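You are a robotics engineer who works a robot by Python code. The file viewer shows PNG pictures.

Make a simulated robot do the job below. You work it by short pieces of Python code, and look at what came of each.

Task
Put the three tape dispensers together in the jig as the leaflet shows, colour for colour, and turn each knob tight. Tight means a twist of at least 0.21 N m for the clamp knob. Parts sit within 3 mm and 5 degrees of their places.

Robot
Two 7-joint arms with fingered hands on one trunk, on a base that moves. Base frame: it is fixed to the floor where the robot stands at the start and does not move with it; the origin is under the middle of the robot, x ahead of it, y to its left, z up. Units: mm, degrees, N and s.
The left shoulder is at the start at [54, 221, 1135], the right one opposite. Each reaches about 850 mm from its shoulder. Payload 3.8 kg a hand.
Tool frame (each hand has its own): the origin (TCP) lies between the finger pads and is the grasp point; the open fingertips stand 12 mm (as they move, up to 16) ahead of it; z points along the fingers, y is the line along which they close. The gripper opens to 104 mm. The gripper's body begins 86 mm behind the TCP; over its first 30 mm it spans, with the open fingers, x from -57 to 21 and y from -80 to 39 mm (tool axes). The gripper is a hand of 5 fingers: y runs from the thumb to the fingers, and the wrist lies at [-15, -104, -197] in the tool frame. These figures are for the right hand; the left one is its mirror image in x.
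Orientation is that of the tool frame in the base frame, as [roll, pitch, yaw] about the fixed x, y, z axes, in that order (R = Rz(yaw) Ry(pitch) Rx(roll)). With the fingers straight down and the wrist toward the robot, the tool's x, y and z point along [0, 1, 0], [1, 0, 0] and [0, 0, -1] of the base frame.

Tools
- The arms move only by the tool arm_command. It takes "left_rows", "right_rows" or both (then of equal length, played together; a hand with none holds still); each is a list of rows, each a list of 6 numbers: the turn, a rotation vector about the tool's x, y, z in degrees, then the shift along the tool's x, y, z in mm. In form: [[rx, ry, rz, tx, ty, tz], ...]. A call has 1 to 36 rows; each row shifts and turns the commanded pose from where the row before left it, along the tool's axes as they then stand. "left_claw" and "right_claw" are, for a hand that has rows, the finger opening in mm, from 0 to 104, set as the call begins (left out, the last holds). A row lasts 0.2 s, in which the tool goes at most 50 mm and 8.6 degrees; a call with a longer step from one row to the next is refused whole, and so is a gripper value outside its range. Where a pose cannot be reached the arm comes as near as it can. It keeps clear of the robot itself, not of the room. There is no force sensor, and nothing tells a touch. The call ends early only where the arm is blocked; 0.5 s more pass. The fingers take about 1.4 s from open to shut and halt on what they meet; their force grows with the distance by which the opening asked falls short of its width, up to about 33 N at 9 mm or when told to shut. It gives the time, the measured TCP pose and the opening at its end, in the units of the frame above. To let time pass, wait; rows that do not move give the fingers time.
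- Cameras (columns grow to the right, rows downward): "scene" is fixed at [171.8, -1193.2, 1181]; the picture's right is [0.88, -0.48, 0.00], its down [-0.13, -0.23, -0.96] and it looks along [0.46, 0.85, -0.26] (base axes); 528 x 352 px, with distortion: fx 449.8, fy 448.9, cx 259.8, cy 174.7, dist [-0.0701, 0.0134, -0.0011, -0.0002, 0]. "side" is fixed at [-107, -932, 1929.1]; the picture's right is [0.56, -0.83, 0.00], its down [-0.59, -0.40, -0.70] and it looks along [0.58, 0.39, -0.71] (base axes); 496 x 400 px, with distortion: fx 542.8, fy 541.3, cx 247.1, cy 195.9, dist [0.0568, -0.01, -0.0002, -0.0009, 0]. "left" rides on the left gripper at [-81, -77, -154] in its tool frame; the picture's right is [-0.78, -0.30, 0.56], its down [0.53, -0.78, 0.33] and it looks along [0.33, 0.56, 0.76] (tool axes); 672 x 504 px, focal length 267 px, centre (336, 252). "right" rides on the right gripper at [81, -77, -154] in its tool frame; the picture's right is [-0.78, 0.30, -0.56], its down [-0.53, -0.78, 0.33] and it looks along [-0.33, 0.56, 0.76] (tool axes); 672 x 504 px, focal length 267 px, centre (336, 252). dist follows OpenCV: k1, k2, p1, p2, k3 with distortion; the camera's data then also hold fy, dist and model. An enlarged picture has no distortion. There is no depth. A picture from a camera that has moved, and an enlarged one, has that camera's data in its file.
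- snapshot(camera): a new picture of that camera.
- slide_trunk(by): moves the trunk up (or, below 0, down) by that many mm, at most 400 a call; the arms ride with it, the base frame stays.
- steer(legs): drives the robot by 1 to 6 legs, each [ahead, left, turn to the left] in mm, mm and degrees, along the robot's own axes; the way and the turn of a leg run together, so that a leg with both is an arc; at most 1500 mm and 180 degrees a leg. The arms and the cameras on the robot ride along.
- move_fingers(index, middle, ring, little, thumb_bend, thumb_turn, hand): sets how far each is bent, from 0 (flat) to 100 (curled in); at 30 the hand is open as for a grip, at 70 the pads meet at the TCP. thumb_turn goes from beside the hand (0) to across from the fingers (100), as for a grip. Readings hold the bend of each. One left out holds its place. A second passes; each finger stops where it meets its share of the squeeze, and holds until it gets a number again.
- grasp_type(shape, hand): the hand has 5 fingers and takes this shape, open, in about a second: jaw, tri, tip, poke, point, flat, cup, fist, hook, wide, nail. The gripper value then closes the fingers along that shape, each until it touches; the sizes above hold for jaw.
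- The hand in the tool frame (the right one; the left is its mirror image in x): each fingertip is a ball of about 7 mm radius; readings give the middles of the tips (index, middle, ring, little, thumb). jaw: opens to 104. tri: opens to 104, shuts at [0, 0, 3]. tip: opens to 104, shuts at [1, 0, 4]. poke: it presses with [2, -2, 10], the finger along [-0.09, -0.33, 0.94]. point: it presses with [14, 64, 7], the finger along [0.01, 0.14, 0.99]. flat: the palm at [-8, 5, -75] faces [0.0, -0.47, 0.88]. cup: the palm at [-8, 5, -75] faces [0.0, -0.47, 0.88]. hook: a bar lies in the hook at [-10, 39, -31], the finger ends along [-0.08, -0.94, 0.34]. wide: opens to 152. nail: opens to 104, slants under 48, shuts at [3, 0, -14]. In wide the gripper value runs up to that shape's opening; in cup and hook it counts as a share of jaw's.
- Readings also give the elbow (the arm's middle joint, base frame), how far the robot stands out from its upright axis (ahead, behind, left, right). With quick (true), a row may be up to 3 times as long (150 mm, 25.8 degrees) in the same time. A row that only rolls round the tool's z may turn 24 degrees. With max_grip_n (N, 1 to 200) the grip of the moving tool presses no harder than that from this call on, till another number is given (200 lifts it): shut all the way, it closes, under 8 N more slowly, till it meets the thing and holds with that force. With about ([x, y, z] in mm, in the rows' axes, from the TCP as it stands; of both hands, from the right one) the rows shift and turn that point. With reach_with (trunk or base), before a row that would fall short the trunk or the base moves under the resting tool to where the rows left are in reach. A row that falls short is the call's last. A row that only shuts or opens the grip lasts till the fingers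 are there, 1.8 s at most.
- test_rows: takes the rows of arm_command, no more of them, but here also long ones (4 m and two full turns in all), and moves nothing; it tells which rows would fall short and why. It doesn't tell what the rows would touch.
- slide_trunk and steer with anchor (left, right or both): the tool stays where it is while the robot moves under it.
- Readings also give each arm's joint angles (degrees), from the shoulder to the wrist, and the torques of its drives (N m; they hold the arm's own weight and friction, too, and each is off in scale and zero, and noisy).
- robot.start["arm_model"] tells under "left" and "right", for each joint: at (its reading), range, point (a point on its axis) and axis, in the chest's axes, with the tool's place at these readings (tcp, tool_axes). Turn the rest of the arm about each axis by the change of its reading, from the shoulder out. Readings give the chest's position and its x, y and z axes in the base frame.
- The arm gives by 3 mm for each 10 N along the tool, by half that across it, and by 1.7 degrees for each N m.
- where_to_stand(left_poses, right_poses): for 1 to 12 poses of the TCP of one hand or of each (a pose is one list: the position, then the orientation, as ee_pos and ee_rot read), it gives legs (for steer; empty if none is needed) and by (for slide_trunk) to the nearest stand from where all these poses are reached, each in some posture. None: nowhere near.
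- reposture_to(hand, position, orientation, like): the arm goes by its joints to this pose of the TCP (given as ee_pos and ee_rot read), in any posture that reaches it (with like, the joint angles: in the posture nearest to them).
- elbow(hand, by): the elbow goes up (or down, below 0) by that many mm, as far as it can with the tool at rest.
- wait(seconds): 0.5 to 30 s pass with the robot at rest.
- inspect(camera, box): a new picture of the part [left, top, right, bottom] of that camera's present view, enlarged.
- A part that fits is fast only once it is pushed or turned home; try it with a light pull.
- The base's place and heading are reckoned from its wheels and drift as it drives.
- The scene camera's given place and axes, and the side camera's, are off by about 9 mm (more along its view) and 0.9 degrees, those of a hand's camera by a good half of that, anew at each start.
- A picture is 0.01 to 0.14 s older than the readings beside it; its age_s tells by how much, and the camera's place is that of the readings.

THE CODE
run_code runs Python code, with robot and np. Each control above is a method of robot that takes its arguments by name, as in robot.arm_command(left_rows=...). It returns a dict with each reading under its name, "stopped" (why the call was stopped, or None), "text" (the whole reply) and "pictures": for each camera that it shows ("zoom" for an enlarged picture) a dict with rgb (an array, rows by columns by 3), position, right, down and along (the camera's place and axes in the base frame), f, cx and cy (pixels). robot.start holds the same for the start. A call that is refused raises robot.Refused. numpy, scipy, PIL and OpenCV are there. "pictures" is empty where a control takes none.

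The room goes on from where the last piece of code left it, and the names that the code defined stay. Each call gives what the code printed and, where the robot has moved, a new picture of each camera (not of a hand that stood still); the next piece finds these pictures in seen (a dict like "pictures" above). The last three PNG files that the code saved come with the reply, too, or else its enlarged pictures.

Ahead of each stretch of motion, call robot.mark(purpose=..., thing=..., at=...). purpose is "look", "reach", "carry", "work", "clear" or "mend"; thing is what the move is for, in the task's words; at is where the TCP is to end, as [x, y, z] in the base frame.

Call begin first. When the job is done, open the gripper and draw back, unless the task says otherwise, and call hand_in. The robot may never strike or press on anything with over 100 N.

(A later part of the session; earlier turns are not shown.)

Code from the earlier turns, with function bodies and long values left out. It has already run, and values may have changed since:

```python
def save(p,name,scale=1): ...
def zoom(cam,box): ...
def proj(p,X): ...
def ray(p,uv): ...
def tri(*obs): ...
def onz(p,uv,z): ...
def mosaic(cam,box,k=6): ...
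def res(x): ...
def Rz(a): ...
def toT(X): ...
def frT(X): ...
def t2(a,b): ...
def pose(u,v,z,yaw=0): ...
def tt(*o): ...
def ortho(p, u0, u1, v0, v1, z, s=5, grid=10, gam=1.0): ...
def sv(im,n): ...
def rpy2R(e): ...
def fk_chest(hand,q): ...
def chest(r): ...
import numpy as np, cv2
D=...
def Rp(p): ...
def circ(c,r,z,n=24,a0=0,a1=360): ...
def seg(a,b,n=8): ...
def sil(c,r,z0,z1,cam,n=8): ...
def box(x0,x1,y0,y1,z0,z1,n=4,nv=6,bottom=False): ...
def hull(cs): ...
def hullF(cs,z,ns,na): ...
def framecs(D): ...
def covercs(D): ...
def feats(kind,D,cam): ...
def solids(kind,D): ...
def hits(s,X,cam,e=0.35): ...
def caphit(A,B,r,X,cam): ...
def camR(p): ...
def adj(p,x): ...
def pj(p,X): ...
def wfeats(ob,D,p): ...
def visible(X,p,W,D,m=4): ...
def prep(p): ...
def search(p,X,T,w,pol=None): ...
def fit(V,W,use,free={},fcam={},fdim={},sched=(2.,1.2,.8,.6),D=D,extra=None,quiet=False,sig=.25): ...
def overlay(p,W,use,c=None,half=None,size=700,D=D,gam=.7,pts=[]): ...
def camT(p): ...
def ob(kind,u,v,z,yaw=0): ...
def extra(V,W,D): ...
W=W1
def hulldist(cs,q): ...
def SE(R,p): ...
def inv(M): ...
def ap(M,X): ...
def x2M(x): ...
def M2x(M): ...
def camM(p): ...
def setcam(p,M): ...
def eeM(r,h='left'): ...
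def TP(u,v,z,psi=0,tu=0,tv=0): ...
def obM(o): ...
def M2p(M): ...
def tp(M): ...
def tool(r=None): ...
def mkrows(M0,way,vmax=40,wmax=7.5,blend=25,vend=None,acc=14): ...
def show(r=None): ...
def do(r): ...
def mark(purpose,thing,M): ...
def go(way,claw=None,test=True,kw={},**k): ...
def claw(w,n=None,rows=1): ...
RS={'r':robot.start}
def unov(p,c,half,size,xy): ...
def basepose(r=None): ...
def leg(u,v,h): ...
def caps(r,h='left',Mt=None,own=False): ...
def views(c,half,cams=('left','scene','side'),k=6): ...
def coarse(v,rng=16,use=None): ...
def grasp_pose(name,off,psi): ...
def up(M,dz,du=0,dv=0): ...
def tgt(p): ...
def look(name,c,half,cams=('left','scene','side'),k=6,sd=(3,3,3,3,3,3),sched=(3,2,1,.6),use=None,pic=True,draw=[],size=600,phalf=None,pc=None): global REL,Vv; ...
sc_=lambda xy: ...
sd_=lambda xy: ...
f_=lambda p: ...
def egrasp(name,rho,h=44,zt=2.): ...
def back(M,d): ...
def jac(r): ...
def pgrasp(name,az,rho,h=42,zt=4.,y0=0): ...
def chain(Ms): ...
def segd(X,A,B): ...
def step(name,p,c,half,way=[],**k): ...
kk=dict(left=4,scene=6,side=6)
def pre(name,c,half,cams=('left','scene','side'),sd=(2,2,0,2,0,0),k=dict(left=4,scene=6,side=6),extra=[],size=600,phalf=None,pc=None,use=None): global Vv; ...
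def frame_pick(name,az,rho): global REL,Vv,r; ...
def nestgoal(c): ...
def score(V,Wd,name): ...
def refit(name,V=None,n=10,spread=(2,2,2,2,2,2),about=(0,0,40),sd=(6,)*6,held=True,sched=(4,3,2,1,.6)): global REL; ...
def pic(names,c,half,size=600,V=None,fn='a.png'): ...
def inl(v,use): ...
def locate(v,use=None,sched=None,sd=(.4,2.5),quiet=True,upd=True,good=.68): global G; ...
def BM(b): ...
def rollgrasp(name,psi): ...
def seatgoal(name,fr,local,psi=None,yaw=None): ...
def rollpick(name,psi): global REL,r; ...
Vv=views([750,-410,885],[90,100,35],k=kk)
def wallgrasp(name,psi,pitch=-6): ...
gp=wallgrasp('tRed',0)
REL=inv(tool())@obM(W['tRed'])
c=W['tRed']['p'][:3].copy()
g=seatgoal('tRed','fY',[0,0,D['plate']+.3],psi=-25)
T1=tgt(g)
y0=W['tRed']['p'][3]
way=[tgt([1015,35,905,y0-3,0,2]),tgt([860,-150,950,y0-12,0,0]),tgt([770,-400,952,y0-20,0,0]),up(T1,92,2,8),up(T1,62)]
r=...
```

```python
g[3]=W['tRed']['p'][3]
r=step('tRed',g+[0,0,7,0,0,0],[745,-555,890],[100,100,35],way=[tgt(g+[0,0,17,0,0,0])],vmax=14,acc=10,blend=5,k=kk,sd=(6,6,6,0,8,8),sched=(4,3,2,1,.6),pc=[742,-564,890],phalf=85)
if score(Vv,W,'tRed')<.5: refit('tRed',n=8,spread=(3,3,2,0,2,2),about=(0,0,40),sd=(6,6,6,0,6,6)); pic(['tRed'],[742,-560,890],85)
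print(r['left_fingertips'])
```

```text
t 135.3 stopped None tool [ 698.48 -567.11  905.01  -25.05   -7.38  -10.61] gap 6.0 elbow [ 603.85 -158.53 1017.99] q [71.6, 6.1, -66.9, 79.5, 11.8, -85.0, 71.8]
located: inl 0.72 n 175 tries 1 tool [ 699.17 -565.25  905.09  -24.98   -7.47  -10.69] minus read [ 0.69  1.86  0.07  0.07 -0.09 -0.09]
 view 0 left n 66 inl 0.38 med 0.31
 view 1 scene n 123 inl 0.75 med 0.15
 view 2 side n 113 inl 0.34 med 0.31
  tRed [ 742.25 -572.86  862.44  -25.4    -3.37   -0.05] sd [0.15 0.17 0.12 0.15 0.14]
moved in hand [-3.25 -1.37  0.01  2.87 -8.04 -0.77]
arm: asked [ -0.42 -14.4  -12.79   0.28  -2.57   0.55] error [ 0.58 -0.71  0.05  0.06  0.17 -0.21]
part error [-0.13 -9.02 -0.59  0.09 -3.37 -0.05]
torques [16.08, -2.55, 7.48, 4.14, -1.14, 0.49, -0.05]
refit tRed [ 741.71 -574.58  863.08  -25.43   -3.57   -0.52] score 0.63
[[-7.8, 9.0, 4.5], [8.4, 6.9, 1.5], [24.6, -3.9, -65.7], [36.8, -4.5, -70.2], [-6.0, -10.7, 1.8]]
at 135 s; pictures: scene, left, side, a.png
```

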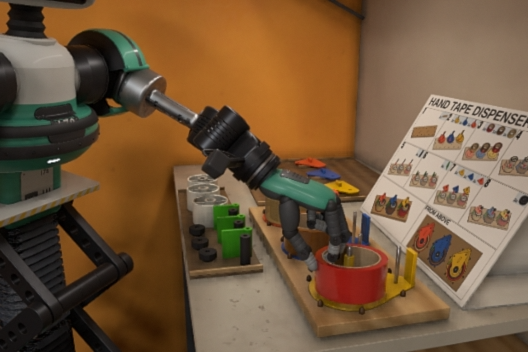

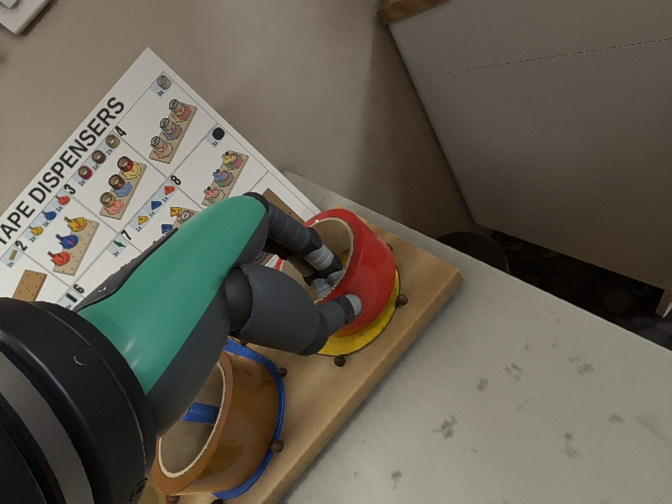

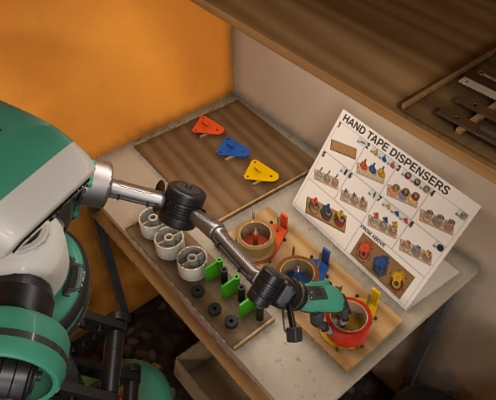

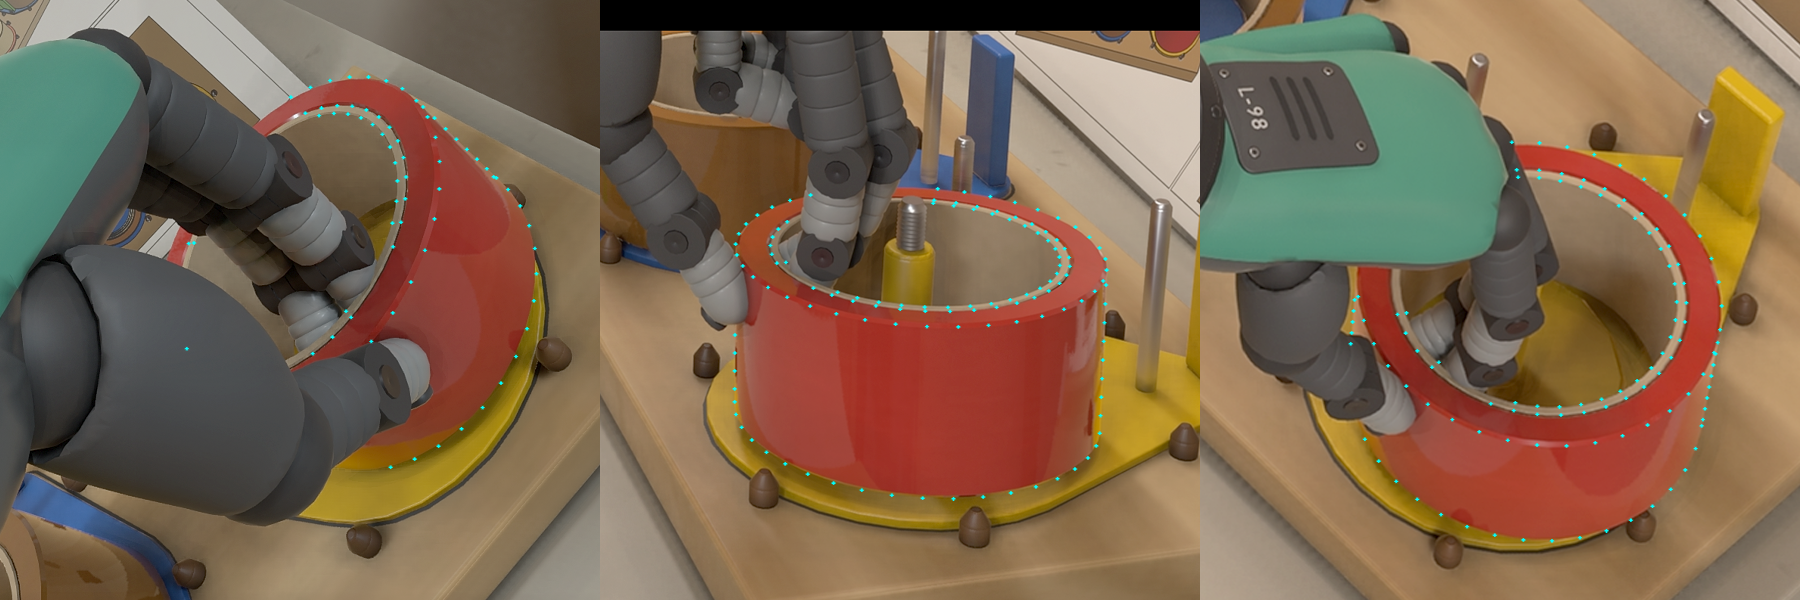

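```python
g[3]=W['tRed']['p'][3]
r=step('tRed',g+[0,-1,6.5,0,-1,0],[745,-560,890],[100,100,35],vmax=4,acc=2.5,k=kk,sd=(6,6,6,0,8,8),sched=(4,3,2,1,.6),pc=[742,-564,890],phalf=85)
if score(Vv,W,'tRed')<.55: refit('tRed',n=8,spread=(3,3,2,0,2,2),about=(0,0,40),sd=(6,6,6,0,6,6)); pic(['tRed'],[742,-560,890],85)
print(r['left_fingertips'])
_,W2,_=fit(Vv,W,['fY'],{'fY':[2,2,0,2,0,0]}); W['fY']=W2['fY']
```

```text
t 136.5 stopped None tool [ 701.66 -555.38  906.27  -25.2    -5.14  -10.13] gap 6.6 elbow [ 607.84 -156.91 1019.36] q [72.1, 6.3, -66.5, 79.4, 13.4, -86.7, 69.7]
located: inl 0.69 n 150 tries 1 tool [ 701.58 -556.88  905.02  -25.14   -5.2    -9.83] minus read [-0.08 -1.5  -1.25  0.06 -0.06  0.3 ]
 view 0 left n 88 inl 0.20 med 0.19
 view 1 scene n 128 inl 0.23 med 0.26
 view 2 side n 114 inl 0.16 med 0.27
  tRed [ 742.03 -565.07  863.44  -25.42   -1.89    0.33] sd [0.24 0.22 0.2  0.32 0.21]
moved in hand [-0.55 -0.27 -0.   -1.08 -1.15  1.37]
arm: asked [ 1.05  7.84  0.21 -0.21  2.55  0.53] error [ 1.36  0.52 -0.28  0.05 -0.27  0.33]
part error [-0.35 -0.22  0.9   0.01 -0.89  0.33]
torques [15.81, -1.91, 7.34, 3.5, -0.99, 0.13, -0.11]
refit tRed [ 742.54 -566.39  864.12  -25.42   -3.09   -0.9 ] score 0.12
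[[-7.3, 4.9, 1.8], [6.8, 10.5, 3.7], [24.6, -3.9, -65.7], [36.8, -4.5, -70.2], [6.9, -10.2, 0.8]]
 view 0 left n 24 inl 0.54 med 0.14
 view 1 scene n 122 inl 0.75 med 0.15
 view 2 side n 107 inl 0.67 med 0.19
  fY [ 741.9  -564.62  853.21   -0.08    0.      0.  ] sd [0.09 0.15 0.1 ]
at 136 s; pictures: scene, left, side, a.png
```

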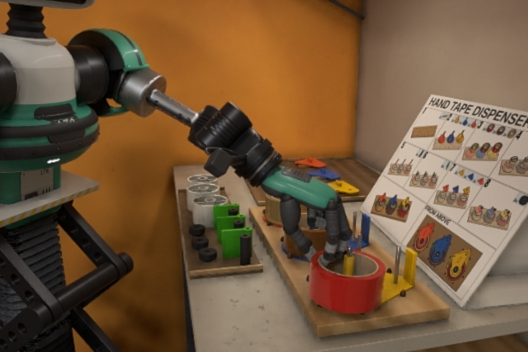

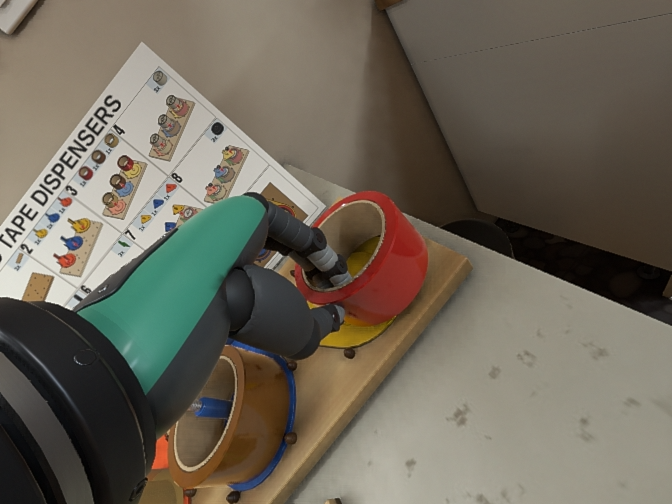

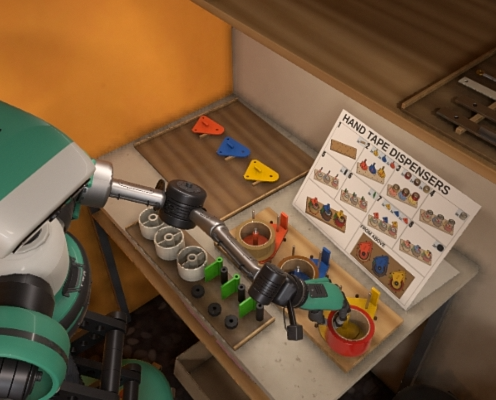

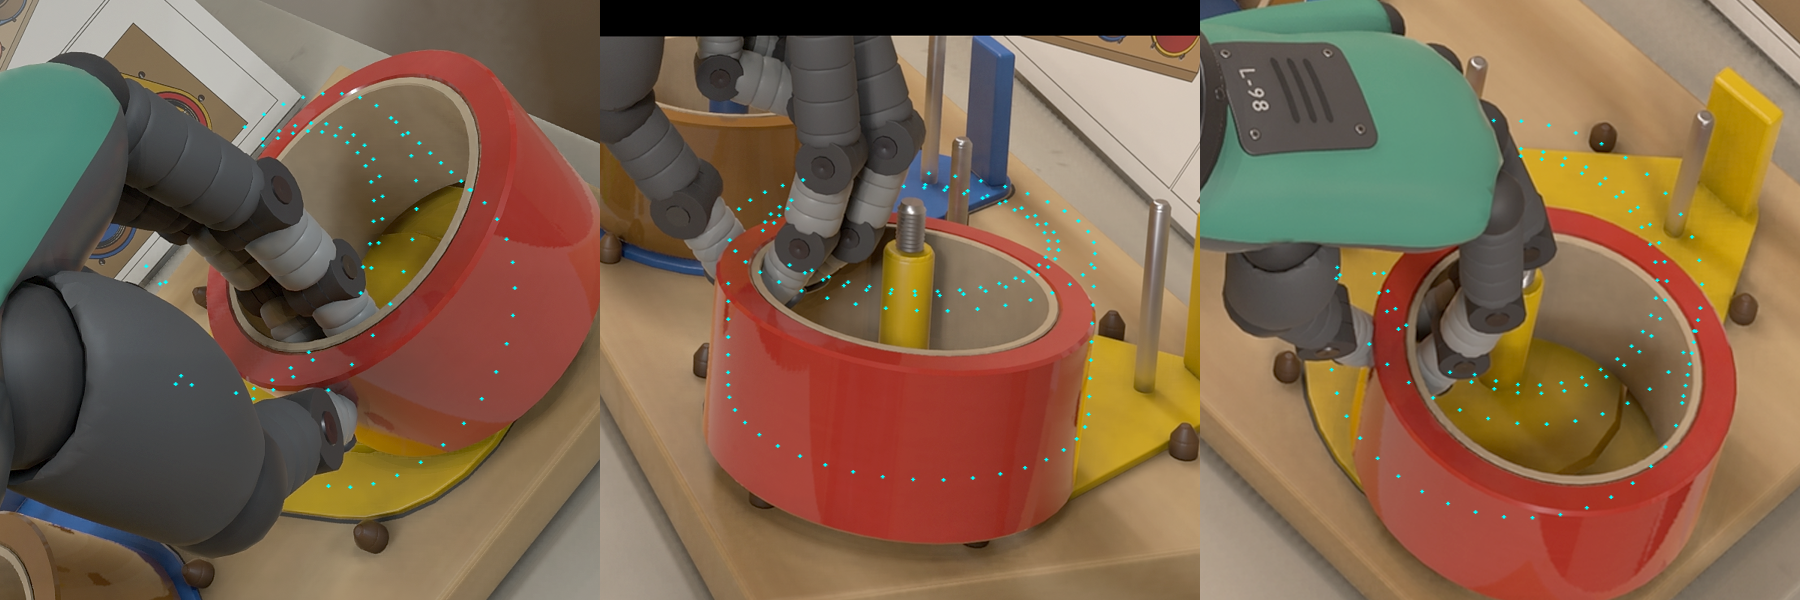

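```python
W['tRed']['p']=np.array([730,-590,864,-25.4,0,-1])
refit('tRed',n=12,spread=(4,4,2,0,3,3),about=(0,0,40),sd=(6,6,6,0,6,6))
pic(['tRed'],[735,-575,890],90); print(ap(inv(REL),r['left_fingertips']))
Mo=obM(W['tRed']); ring=ap(Mo,circ((0,0),44,0,12)[0]); print(ring); print([ap(inv(Mo),W['p2%d'%j]['p'][:3]+[0,0,12]) for j in(3,4)], ap(inv(Mo),ap(obM(W['fY']),[0,0,50])))
```

```text
refit tRed [ 727.64 -588.43  861.87  -25.4    -0.47    2.87] score 0.57
[[-33.64   8.82  41.3 ]
 [-27.81  22.95  41.04]
 [-58.07  39.38 105.49]
 [-59.76  51.49 109.97]
 [-48.61  23.01  39.03]]
[[ 770.87 -596.39  859.77]
 [ 769.04 -573.69  859.67]
 [ 756.12 -554.93  860.17]
 [ 735.57 -545.16  861.11]
 [ 712.9  -546.98  862.27]
 [ 694.17 -559.91  863.31]
 [ 684.42 -580.48  863.97]
 [ 686.25 -603.18  864.06]
 [ 699.17 -621.93  863.57]
 [ 719.72 -631.71  862.62]
 [ 742.39 -629.89  861.47]
 [ 761.11 -616.96  860.42]]
[array([-31.08, -21.57,   1.38]), array([ 24.15, -27.48,   3.51])] [ 0.92 26.42 42.2 ]
at 136 s; pictures: a.png
```

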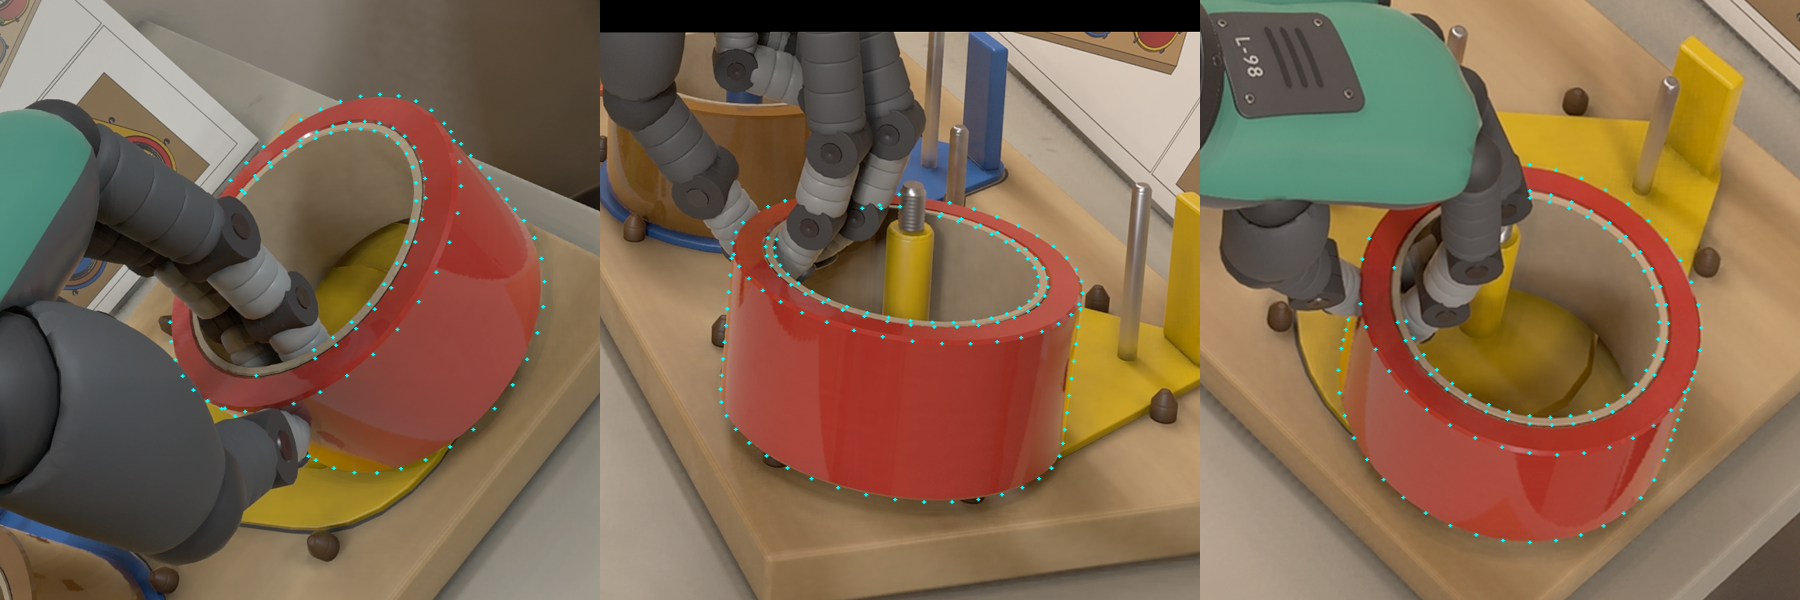

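```python
g=seatgoal('tRed','fY',[0,0,D['plate']+.3],yaw=W['tRed']['p'][3]); mark('mend','red tape roll',tgt(g))
p=W['tRed']['p'].copy(); p1=np.r_[p[:2],874,p[3],0,0]
r=step('tRed',g+[0,0,16,0,0,0],[745,-560,895],[100,100,35],way=[tgt(p1)],vmax=6,acc=3,blend=3,k=kk,sd=(6,6,6,0,8,8),sched=(5,4,3,2,1,.6),pc=[742,-564,890],phalf=85)
if score(Vv,W,'tRed')<.5: refit('tRed',n=10,spread=(5,5,2,0,2,2),about=(0,0,40),sd=(6,6,6,0,6,6)); pic(['tRed'],[742,-560,890],85)
print(r['left_fingertips'])
```

```text
t 138.6 stopped None tool [ 712.11 -533.48  913.08  -25.42   -4.82  -12.44] gap 7.0 elbow [ 619.79 -138.14 1019.02] q [72.2, 11.4, -67.6, 85.9, 13.1, -88.4, 69.9]
located: inl 0.73 n 199 tries 1 tool [ 711.49 -533.35  913.46  -25.57   -5.03  -12.43] minus read [-0.62  0.13  0.38 -0.15 -0.21  0.01]
 view 0 left n 110 inl 0.18 med 0.24
 view 1 scene n 141 inl 0.15 med 0.25
 view 2 side n 127 inl 0.18 med 0.33
  tRed [ 736.25 -572.53  874.45  -25.69   -4.83   -0.26] sd [0.25 0.23 0.21 0.29 0.27]
moved in hand [-3.94 -2.45 -0.01  0.53 -8.28  3.  ]
arm: asked [12.13 23.46  9.07 -0.17  0.45 -2.86] error [-2.22  0.07 -0.62 -0.25 -0.28  0.26]
part error [-5.65 -7.91  2.42 -0.29 -4.83 -0.26]
torques [15.24, -0.58, 7.83, 2.93, -1.18, -0.08, -0.15]
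refit tRed [ 739.4  -572.51  874.85  -25.62   -7.64    1.19] score 0.14
[[-7.9, 8.7, 4.1], [11.0, 7.2, 1.9], [24.6, -3.9, -65.7], [36.8, -4.5, -70.2], [-4.0, -11.9, 1.9]]
at 139 s; pictures: scene, left, side, a.png
```

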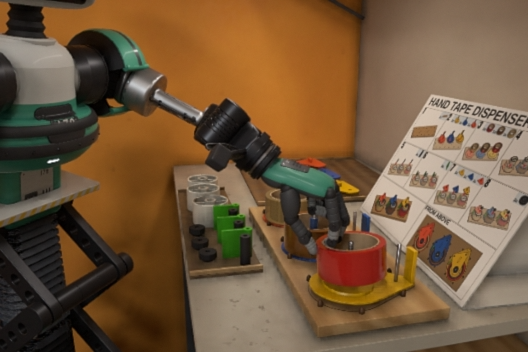

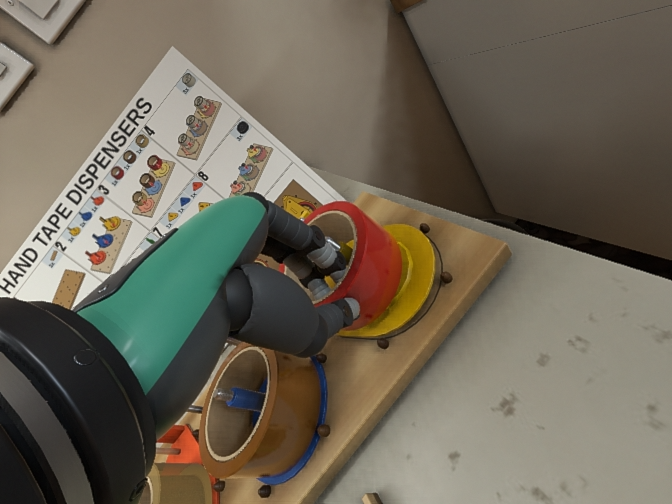

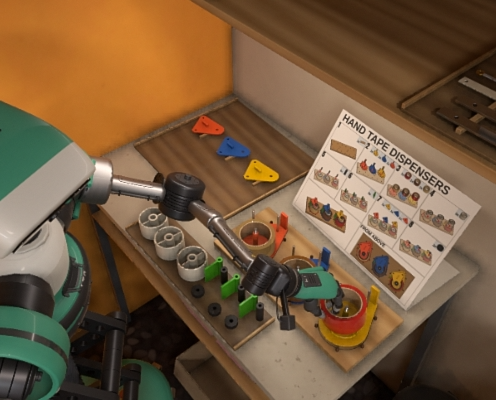

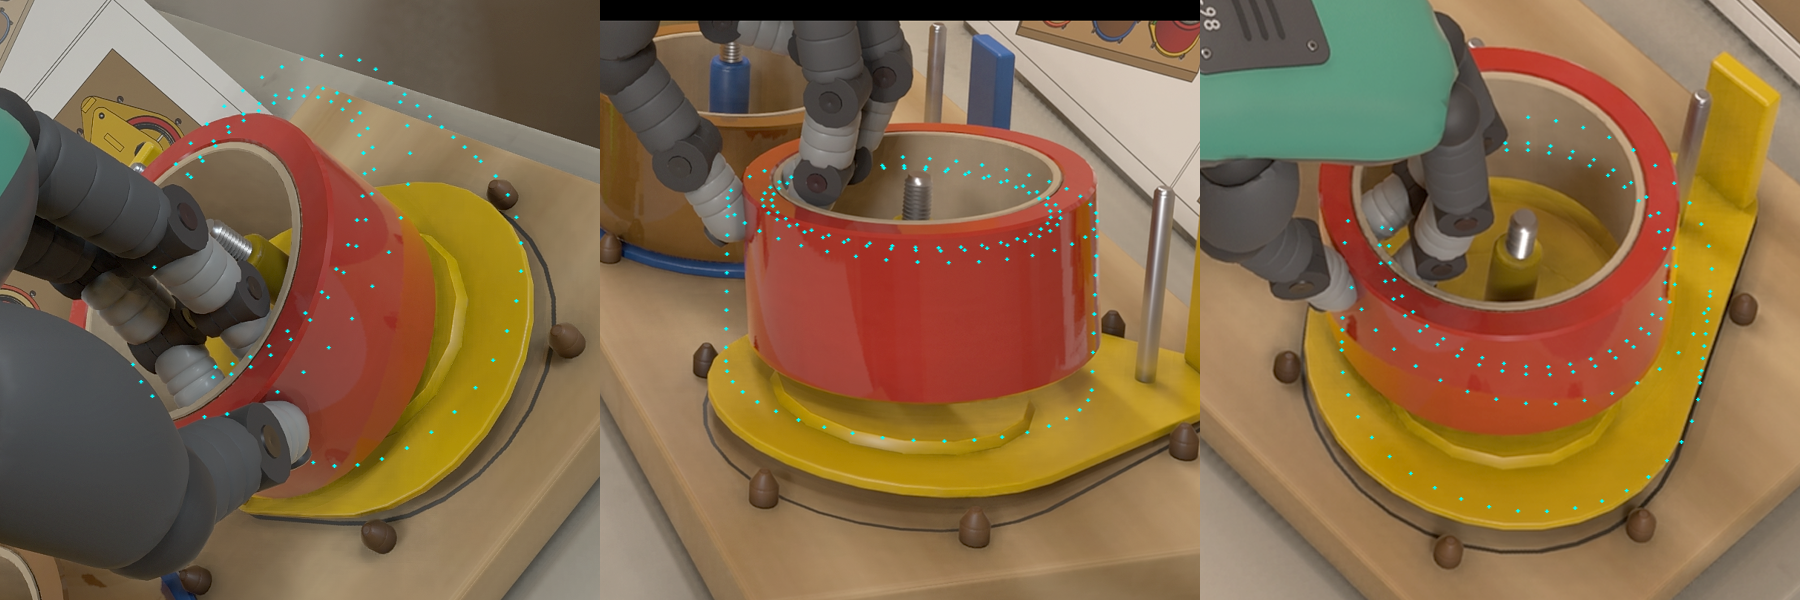

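```python
W['tRed']['p']=np.array([753,-543,872,-25.6,-3,-1.])
refit('tRed',n=8,spread=(3,3,2,0,2,2),about=(0,0,40),sd=(6,6,6,0,6,6))
fY0=dict(W['fY']); W['fY']=dict(fY0,p=fY0['p']+[0,1,4,0,-3.5,0]); refit('fY',n=6,spread=(1,1,2,1,2,1),about=(0,0,0),held=False)
pic(['tRed','fY'],[750,-555,890],90); print(ap(inv(REL),r['left_fingertips']),r['left_joint torques'])
```

```text
refit tRed [ 753.89 -550.28  873.76  -25.62   -5.99   -3.27] score 0.58
refit fY [ 743.01 -563.19  857.38   -0.14   -2.51    1.55] score 0.60
[[-32.36 -13.62  40.07]
 [-34.11   5.05  43.62]
 [-54.31  13.16 109.98]
 [-55.5   24.95 115.37]
 [-53.06  -9.64  39.77]] [15.24, -0.58, 7.83, 2.93, -1.18, -0.08, -0.15]
at 139 s; pictures: a.png
```

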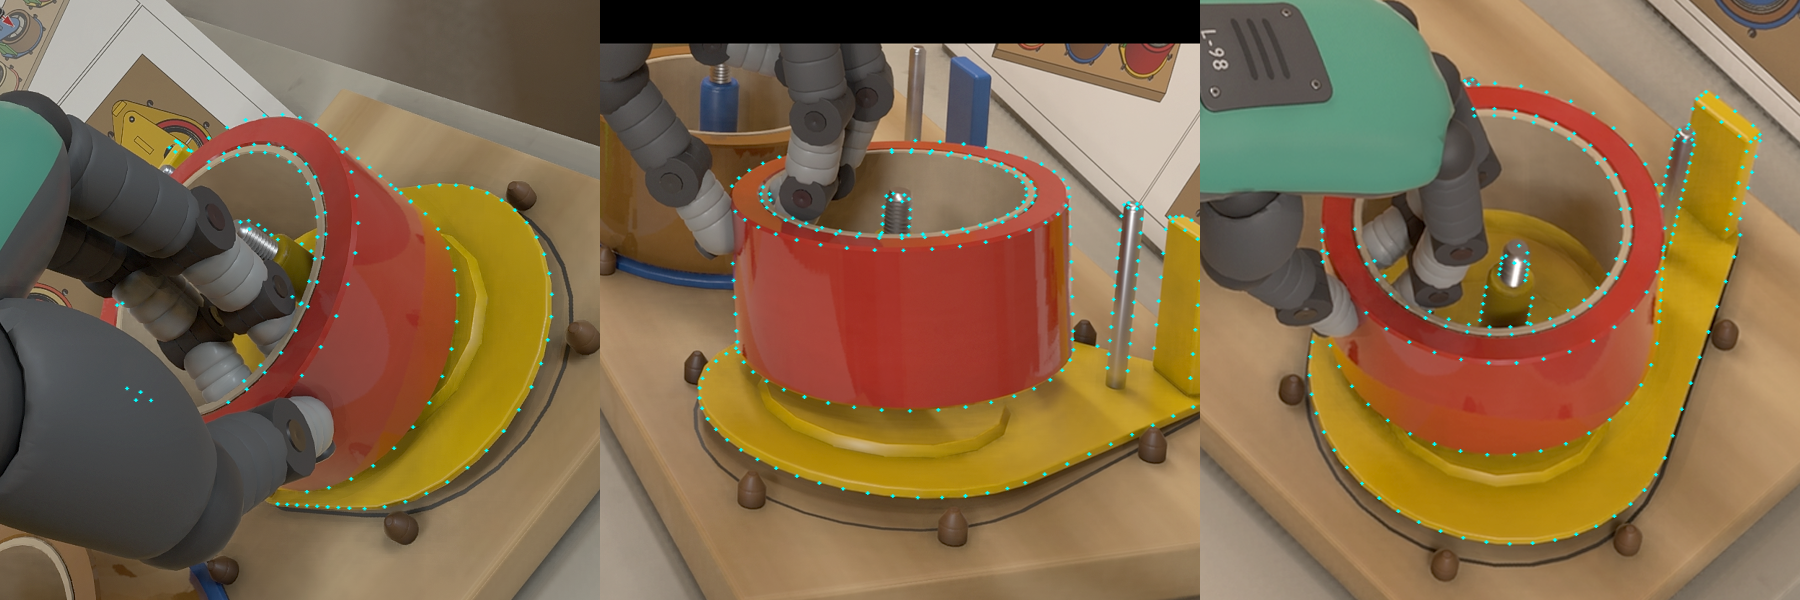

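```python
import inspect as _i
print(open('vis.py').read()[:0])
look('tRed',[748,-555,885],75,k=kk,sd=(2,2,2,0,2,2),draw=['fY'])
r=RS['r']; print({k:v for k,v in r.items() if k.startswith('left')})
print(fY0)
```

```text
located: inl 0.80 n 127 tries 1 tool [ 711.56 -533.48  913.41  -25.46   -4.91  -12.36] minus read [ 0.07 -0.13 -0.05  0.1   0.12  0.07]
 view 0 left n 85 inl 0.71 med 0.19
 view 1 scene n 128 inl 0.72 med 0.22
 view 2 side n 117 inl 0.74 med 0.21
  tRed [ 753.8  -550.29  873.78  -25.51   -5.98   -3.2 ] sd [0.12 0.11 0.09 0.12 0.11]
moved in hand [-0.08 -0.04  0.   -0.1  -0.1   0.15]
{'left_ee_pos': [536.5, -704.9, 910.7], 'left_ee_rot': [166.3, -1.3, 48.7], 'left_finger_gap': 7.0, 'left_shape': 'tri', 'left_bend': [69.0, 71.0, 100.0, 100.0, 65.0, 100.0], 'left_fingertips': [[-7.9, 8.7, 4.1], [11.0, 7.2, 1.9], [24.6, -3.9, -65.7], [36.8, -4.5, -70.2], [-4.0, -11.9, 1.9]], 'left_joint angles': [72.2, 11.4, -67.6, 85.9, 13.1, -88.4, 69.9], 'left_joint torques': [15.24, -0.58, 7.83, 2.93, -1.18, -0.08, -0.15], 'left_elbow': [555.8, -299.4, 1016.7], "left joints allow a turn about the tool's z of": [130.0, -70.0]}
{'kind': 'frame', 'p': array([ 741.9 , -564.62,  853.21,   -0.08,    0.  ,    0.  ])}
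at 139 s; pictures: a.png
```

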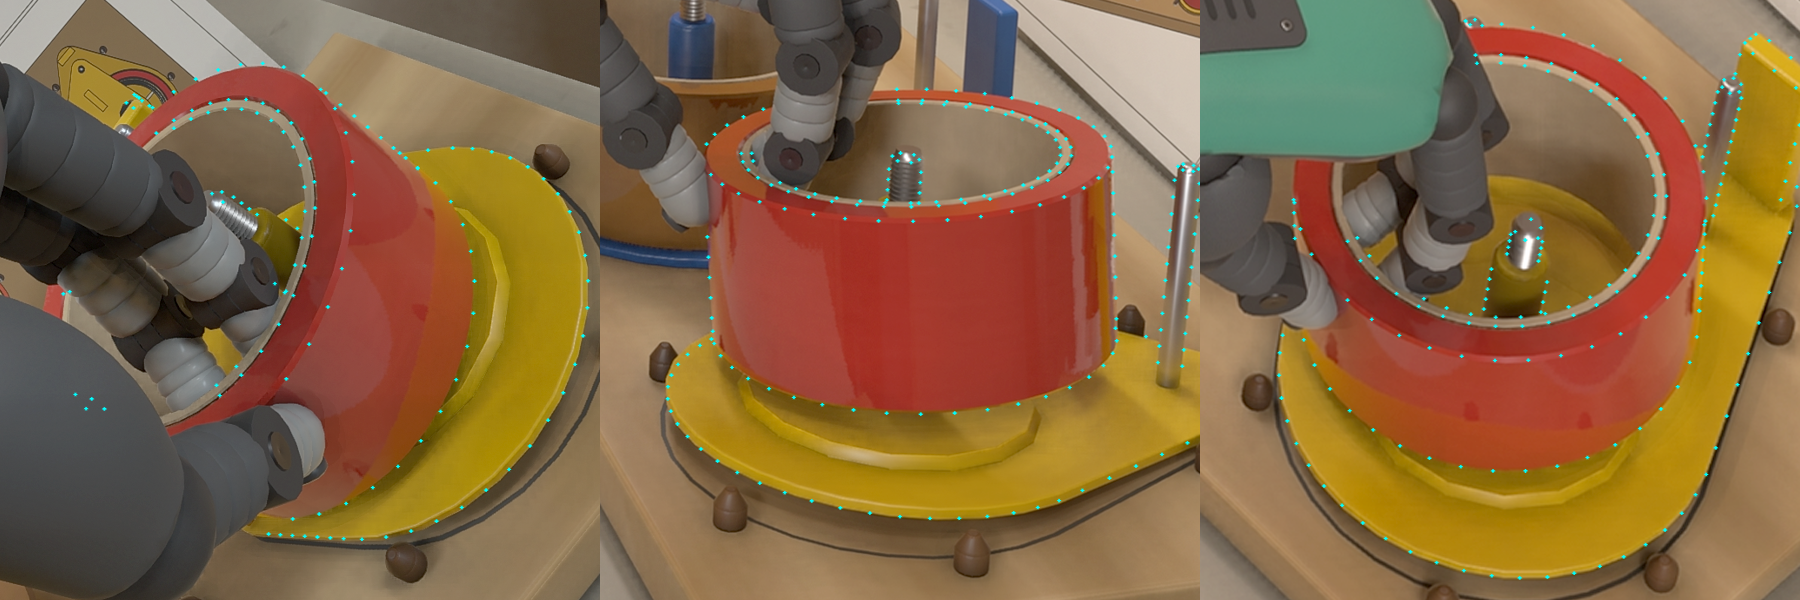

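```python
M=TP(699.5,-560,914,-25.5,-3.5,-11.5)
mark('mend','red roll',M)
go([M],vmax=8,acc=4)
W['fY']=dict(fY0)
W['tRed']=dict(W['tRed'],p=np.array([743,-560,873.,0,0,0]))
Vv=views([745,-560,885],75,k=kk); locate(Vv[0],[n for n in W if n not in('tRed','fY','jig')]) if False else None
refit('tRed',n=12,spread=(4,4,3,4,4,2))
pic(['tRed','fY'],[745,-560,885],75)
print(RS['r']['left_fingertips'])
```

```text
t 140.1 stopped None tool [ 700.36 -559.04  914.11  -25.06   -3.49  -11.69] gap 7.1 elbow [ 603.23 -168.32 1023.5 ] q [74.0, 4.9, -67.7, 78.1, 13.0, -88.6, 69.2]
refit tRed [ 742.63 -575.    872.64    0.44   -3.33   -1.95] score 0.56
[[-8.4, 8.3, 4.5], [9.7, 8.1, 1.7], [24.6, -3.9, -65.7], [36.8, -4.5, -70.2], [-1.6, -10.8, 3.1]]
at 140 s; pictures: scene, left, side, a.png
```

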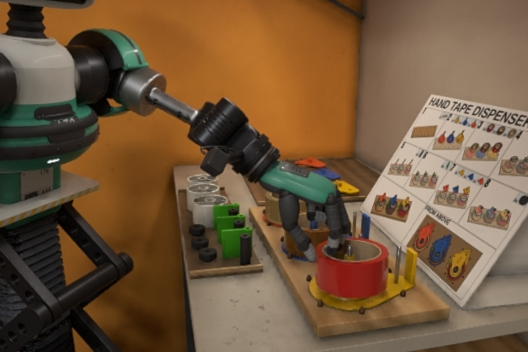

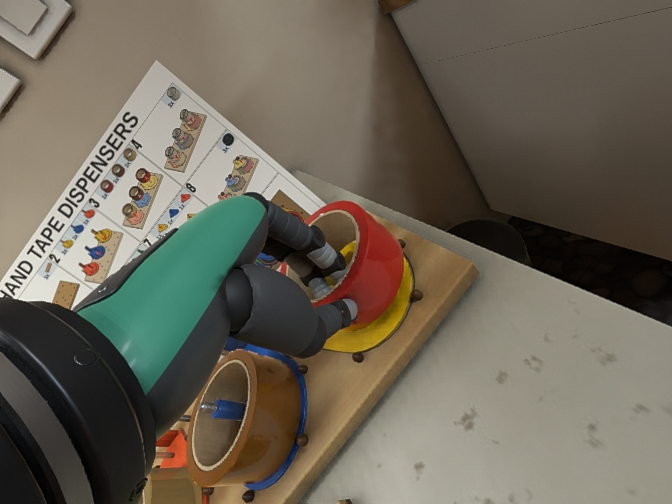

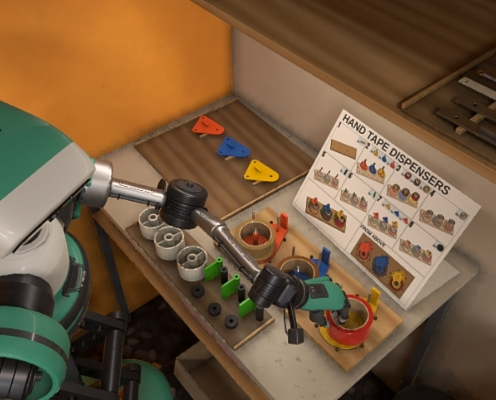

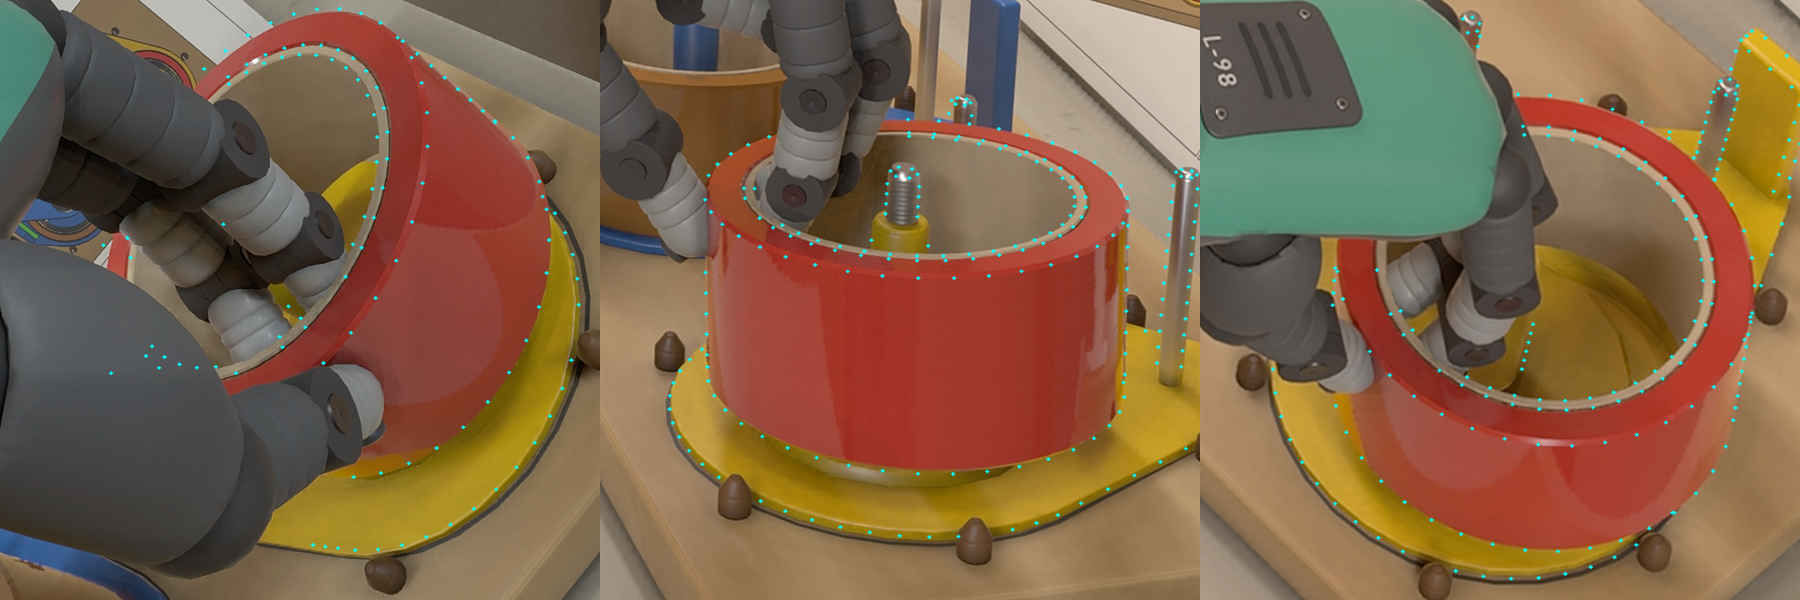

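```python
look('tRed',[745,-565,885],75,k=kk,sd=(3,3,3,0,3,3),pic=False)
V2,W2,_=fit(Vv,W,['fY'],free={'fY':(2,2,2,2,2,2)})
p=W['tRed']['p'].copy(); g=np.array([W2['fY']['p'][0],W2['fY']['p'][1],866.5,p[3],0,0])
mark('mend','red roll',tgt(g))
step('tRed',g,[745,-565,885],75,vmax=6,acc=3,k=kk,sd=(5,5,5,0,5,5),draw=['fY'])
print(RS['r']['left_fingertips'],score(Vv,W,'tRed'))
```

```text
located: inl 0.76 n 107 tries 1 tool [ 701.11 -558.58  914.76  -25.04   -3.47  -11.79] minus read [ 0.75  0.46  0.64  0.02  0.01 -0.1 ]
 view 0 left n 92 inl 0.58 med 0.25
 view 1 scene n 126 inl 0.71 med 0.20
 view 2 side n 115 inl 0.70 med 0.23
  tRed [ 742.57 -574.92  872.74    0.45   -3.34   -1.56] sd [0.12 0.11 0.09 0.12 0.11]
moved in hand [-0.02  0.49  0.01 -0.91 -0.36 -0.61]
 view 0 left n 21 inl 0.67 med 0.12
 view 1 scene n 116 inl 0.72 med 0.16
 view 2 side n 87 inl 0.75 med 0.18
  fY [ 743.36 -562.83  851.94   -0.78    0.8    -0.92] sd [0.13 0.17 0.17 0.11 0.19 0.12]
t 141.3 stopped None tool [ 701.4  -550.7   909.03  -25.5    -0.19  -10.26] gap 7.1 elbow [ 603.02 -169.24 1028.27] q [74.3, 4.9, -67.1, 77.2, 15.3, -90.5, 66.4]
located: inl 0.67 n 117 tries 9 tool [ 701.78 -549.98  910.5   -25.52    0.1   -10.53] minus read [ 0.37  0.72  1.48 -0.01  0.29 -0.28]
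 view 0 left n 99 inl 0.55 med 0.22
 view 1 scene n 127 inl 0.61 med 0.22
 view 2 side n 116 inl 0.49 med 0.24
  tRed [ 739.8  -567.01  865.59    0.3     1.35    1.46] sd [0.14 0.15 0.12 0.16 0.13]
moved in hand [ 1.06  1.77 -0.01 -2.5  -3.32 -1.01]
arm: asked [ 1.96  9.59 -4.24 -0.3   3.3   1.57] error [-1.29 -0.99 -0.01 -0.18  0.27 -0.31]
part error [-3.56 -4.19 -0.91 -0.15  1.35  1.46]
torques [16.34, -2.58, 7.31, 3.36, -1.09, 0.23, -0.04]
[[-8.4, 7.8, 2.6], [10.1, 10.4, 2.5], [24.6, -3.9, -65.7], [36.8, -4.5, -70.2], [1.2, -11.0, 2.1]] 0.4719672139604997
at 141 s; pictures: scene, left, side, a.png
```

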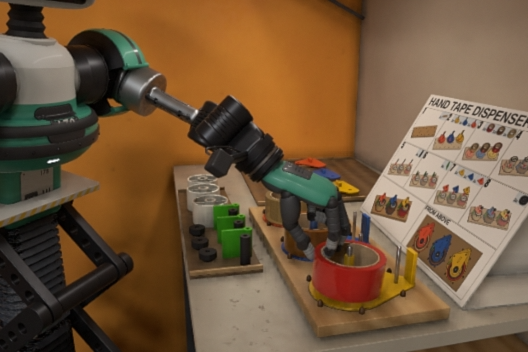

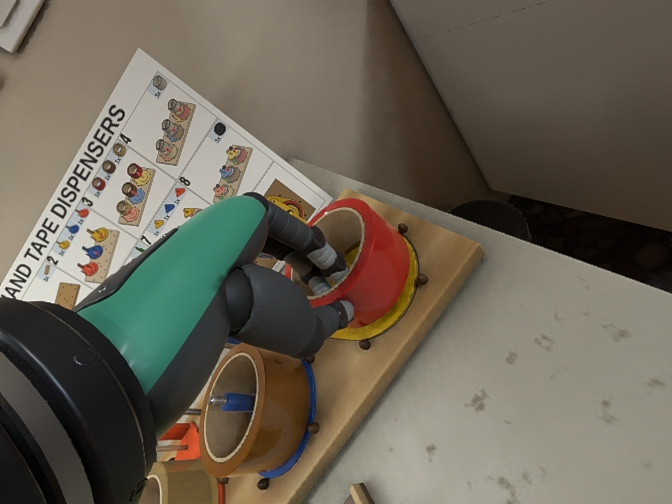

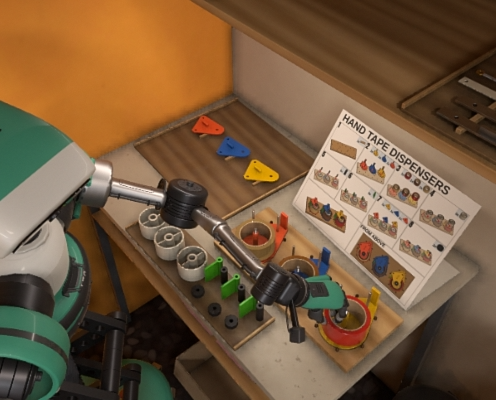

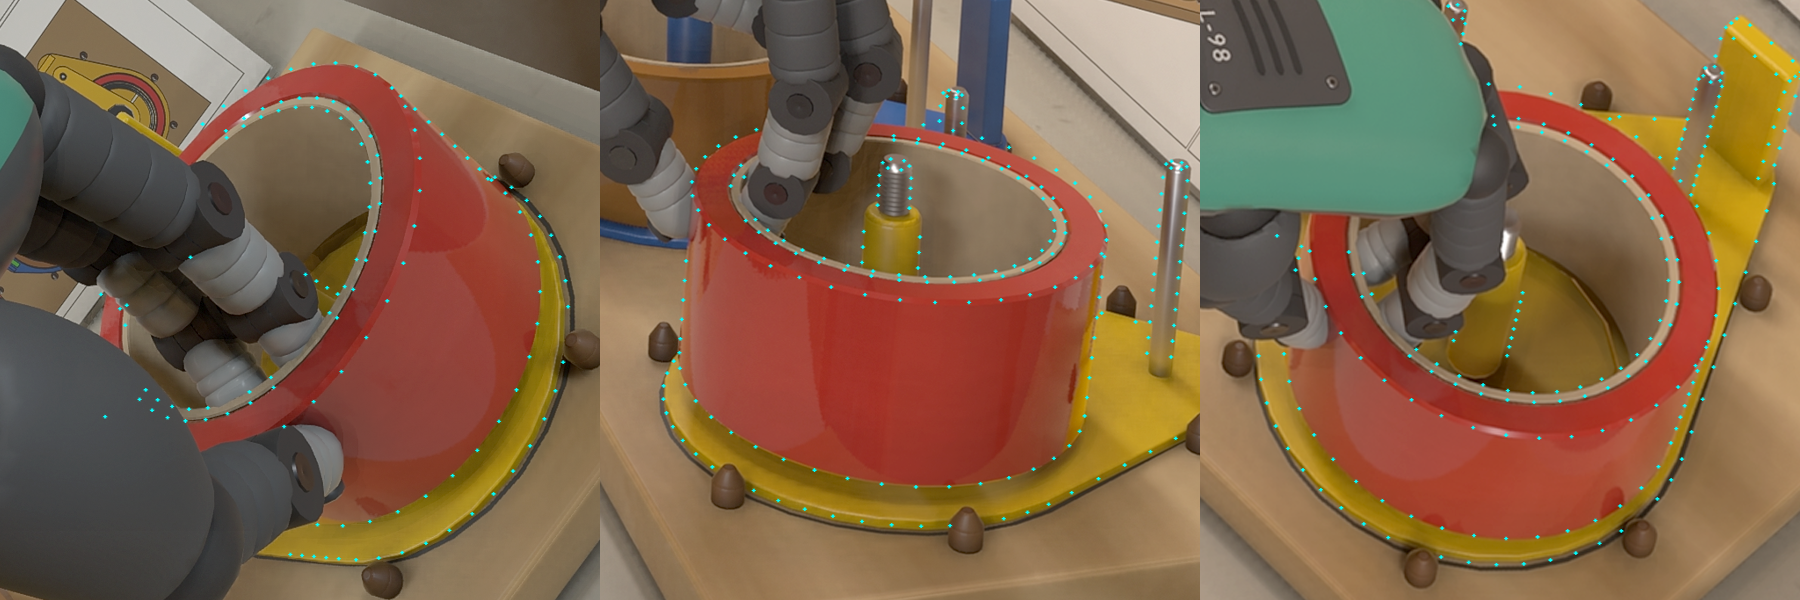

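```python
look('tRed',[745,-565,885],75,cams=('scene','side','left'),k=kk,sd=(3,3,3,0,3,3),pic=False) if False else None
look('tRed',[745,-565,885],75,k=kk,sd=(3,3,3,0,3,3),pic=False)
p=W['tRed']['p'].copy(); g=np.array([742.6,-562.8,855.8,p[3],0,0])
g1=g.copy(); g1[2]=864
mark('carry','red roll',tgt(g))
step('tRed',g,[745,-565,885],75,way=[tgt(g1)],vmax=6,acc=3,blend=2,k=kk,sd=(5,5,5,0,5,5),draw=['fY'])
print(RS['r']['left_fingertips'],score(Vv,W,'tRed'))
```

```text
located: inl 0.71 n 102 tries 3 tool [ 701.64 -549.93  910.28  -25.56    0.07  -10.79] minus read [-0.13  0.06 -0.23 -0.04 -0.02 -0.26]
 view 0 left n 101 inl 0.71 med 0.12
 view 1 scene n 126 inl 0.67 med 0.19
 view 2 side n 114 inl 0.84 med 0.12
  tRed [ 739.42 -567.65  865.09    0.26    1.01    1.95] sd [0.12 0.1  0.09 0.11 0.11]
moved in hand [-0.33  0.75 -0.01 -0.43 -0.66 -0.45]
t 142.7 stopped None tool [ 703.65 -543.42  900.89  -25.36   -0.73  -12.82] gap 7.5 elbow [ 607.49 -158.65 1024.01] q [72.7, 6.5, -68.5, 79.5, 12.7, -89.6, 68.1]
located: inl 0.70 n 112 tries 1 tool [ 703.24 -544.35  900.23  -25.45   -0.93  -12.82] minus read [-0.41 -0.94 -0.66 -0.09 -0.2   0.  ]
 view 0 left n 105 inl 0.73 med 0.15
 view 1 scene n 131 inl 0.77 med 0.17
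 view 2 side n 117 inl 0.86 med 0.12
  tRed [ 742.45 -563.34  857.04    0.27    0.96   -0.57] sd [0.11 0.11 0.09 0.12 0.1 ]
moved in hand [ 0.97 -0.49 -0.   -0.14 -0.48  0.31]
arm: asked [  1.67   5.63 -10.92   0.1   -0.99  -1.95] error [-0.07 -0.05  0.87  0.01 -0.01 -0.08]
part error [-0.15 -0.54  1.24  0.01  0.96 -0.57]
torques [15.76, -2.09, 7.56, 3.38, -1.0, 0.18, -0.12]
[[-6.2, 9.1, 3.3], [10.1, 10.4, 2.5], [24.6, -3.9, -65.7], [36.8, -4.5, -70.2], [4.2, -11.3, 0.7]] 0.6557351815552096
at 143 s; pictures: scene, left, side, a.png
```

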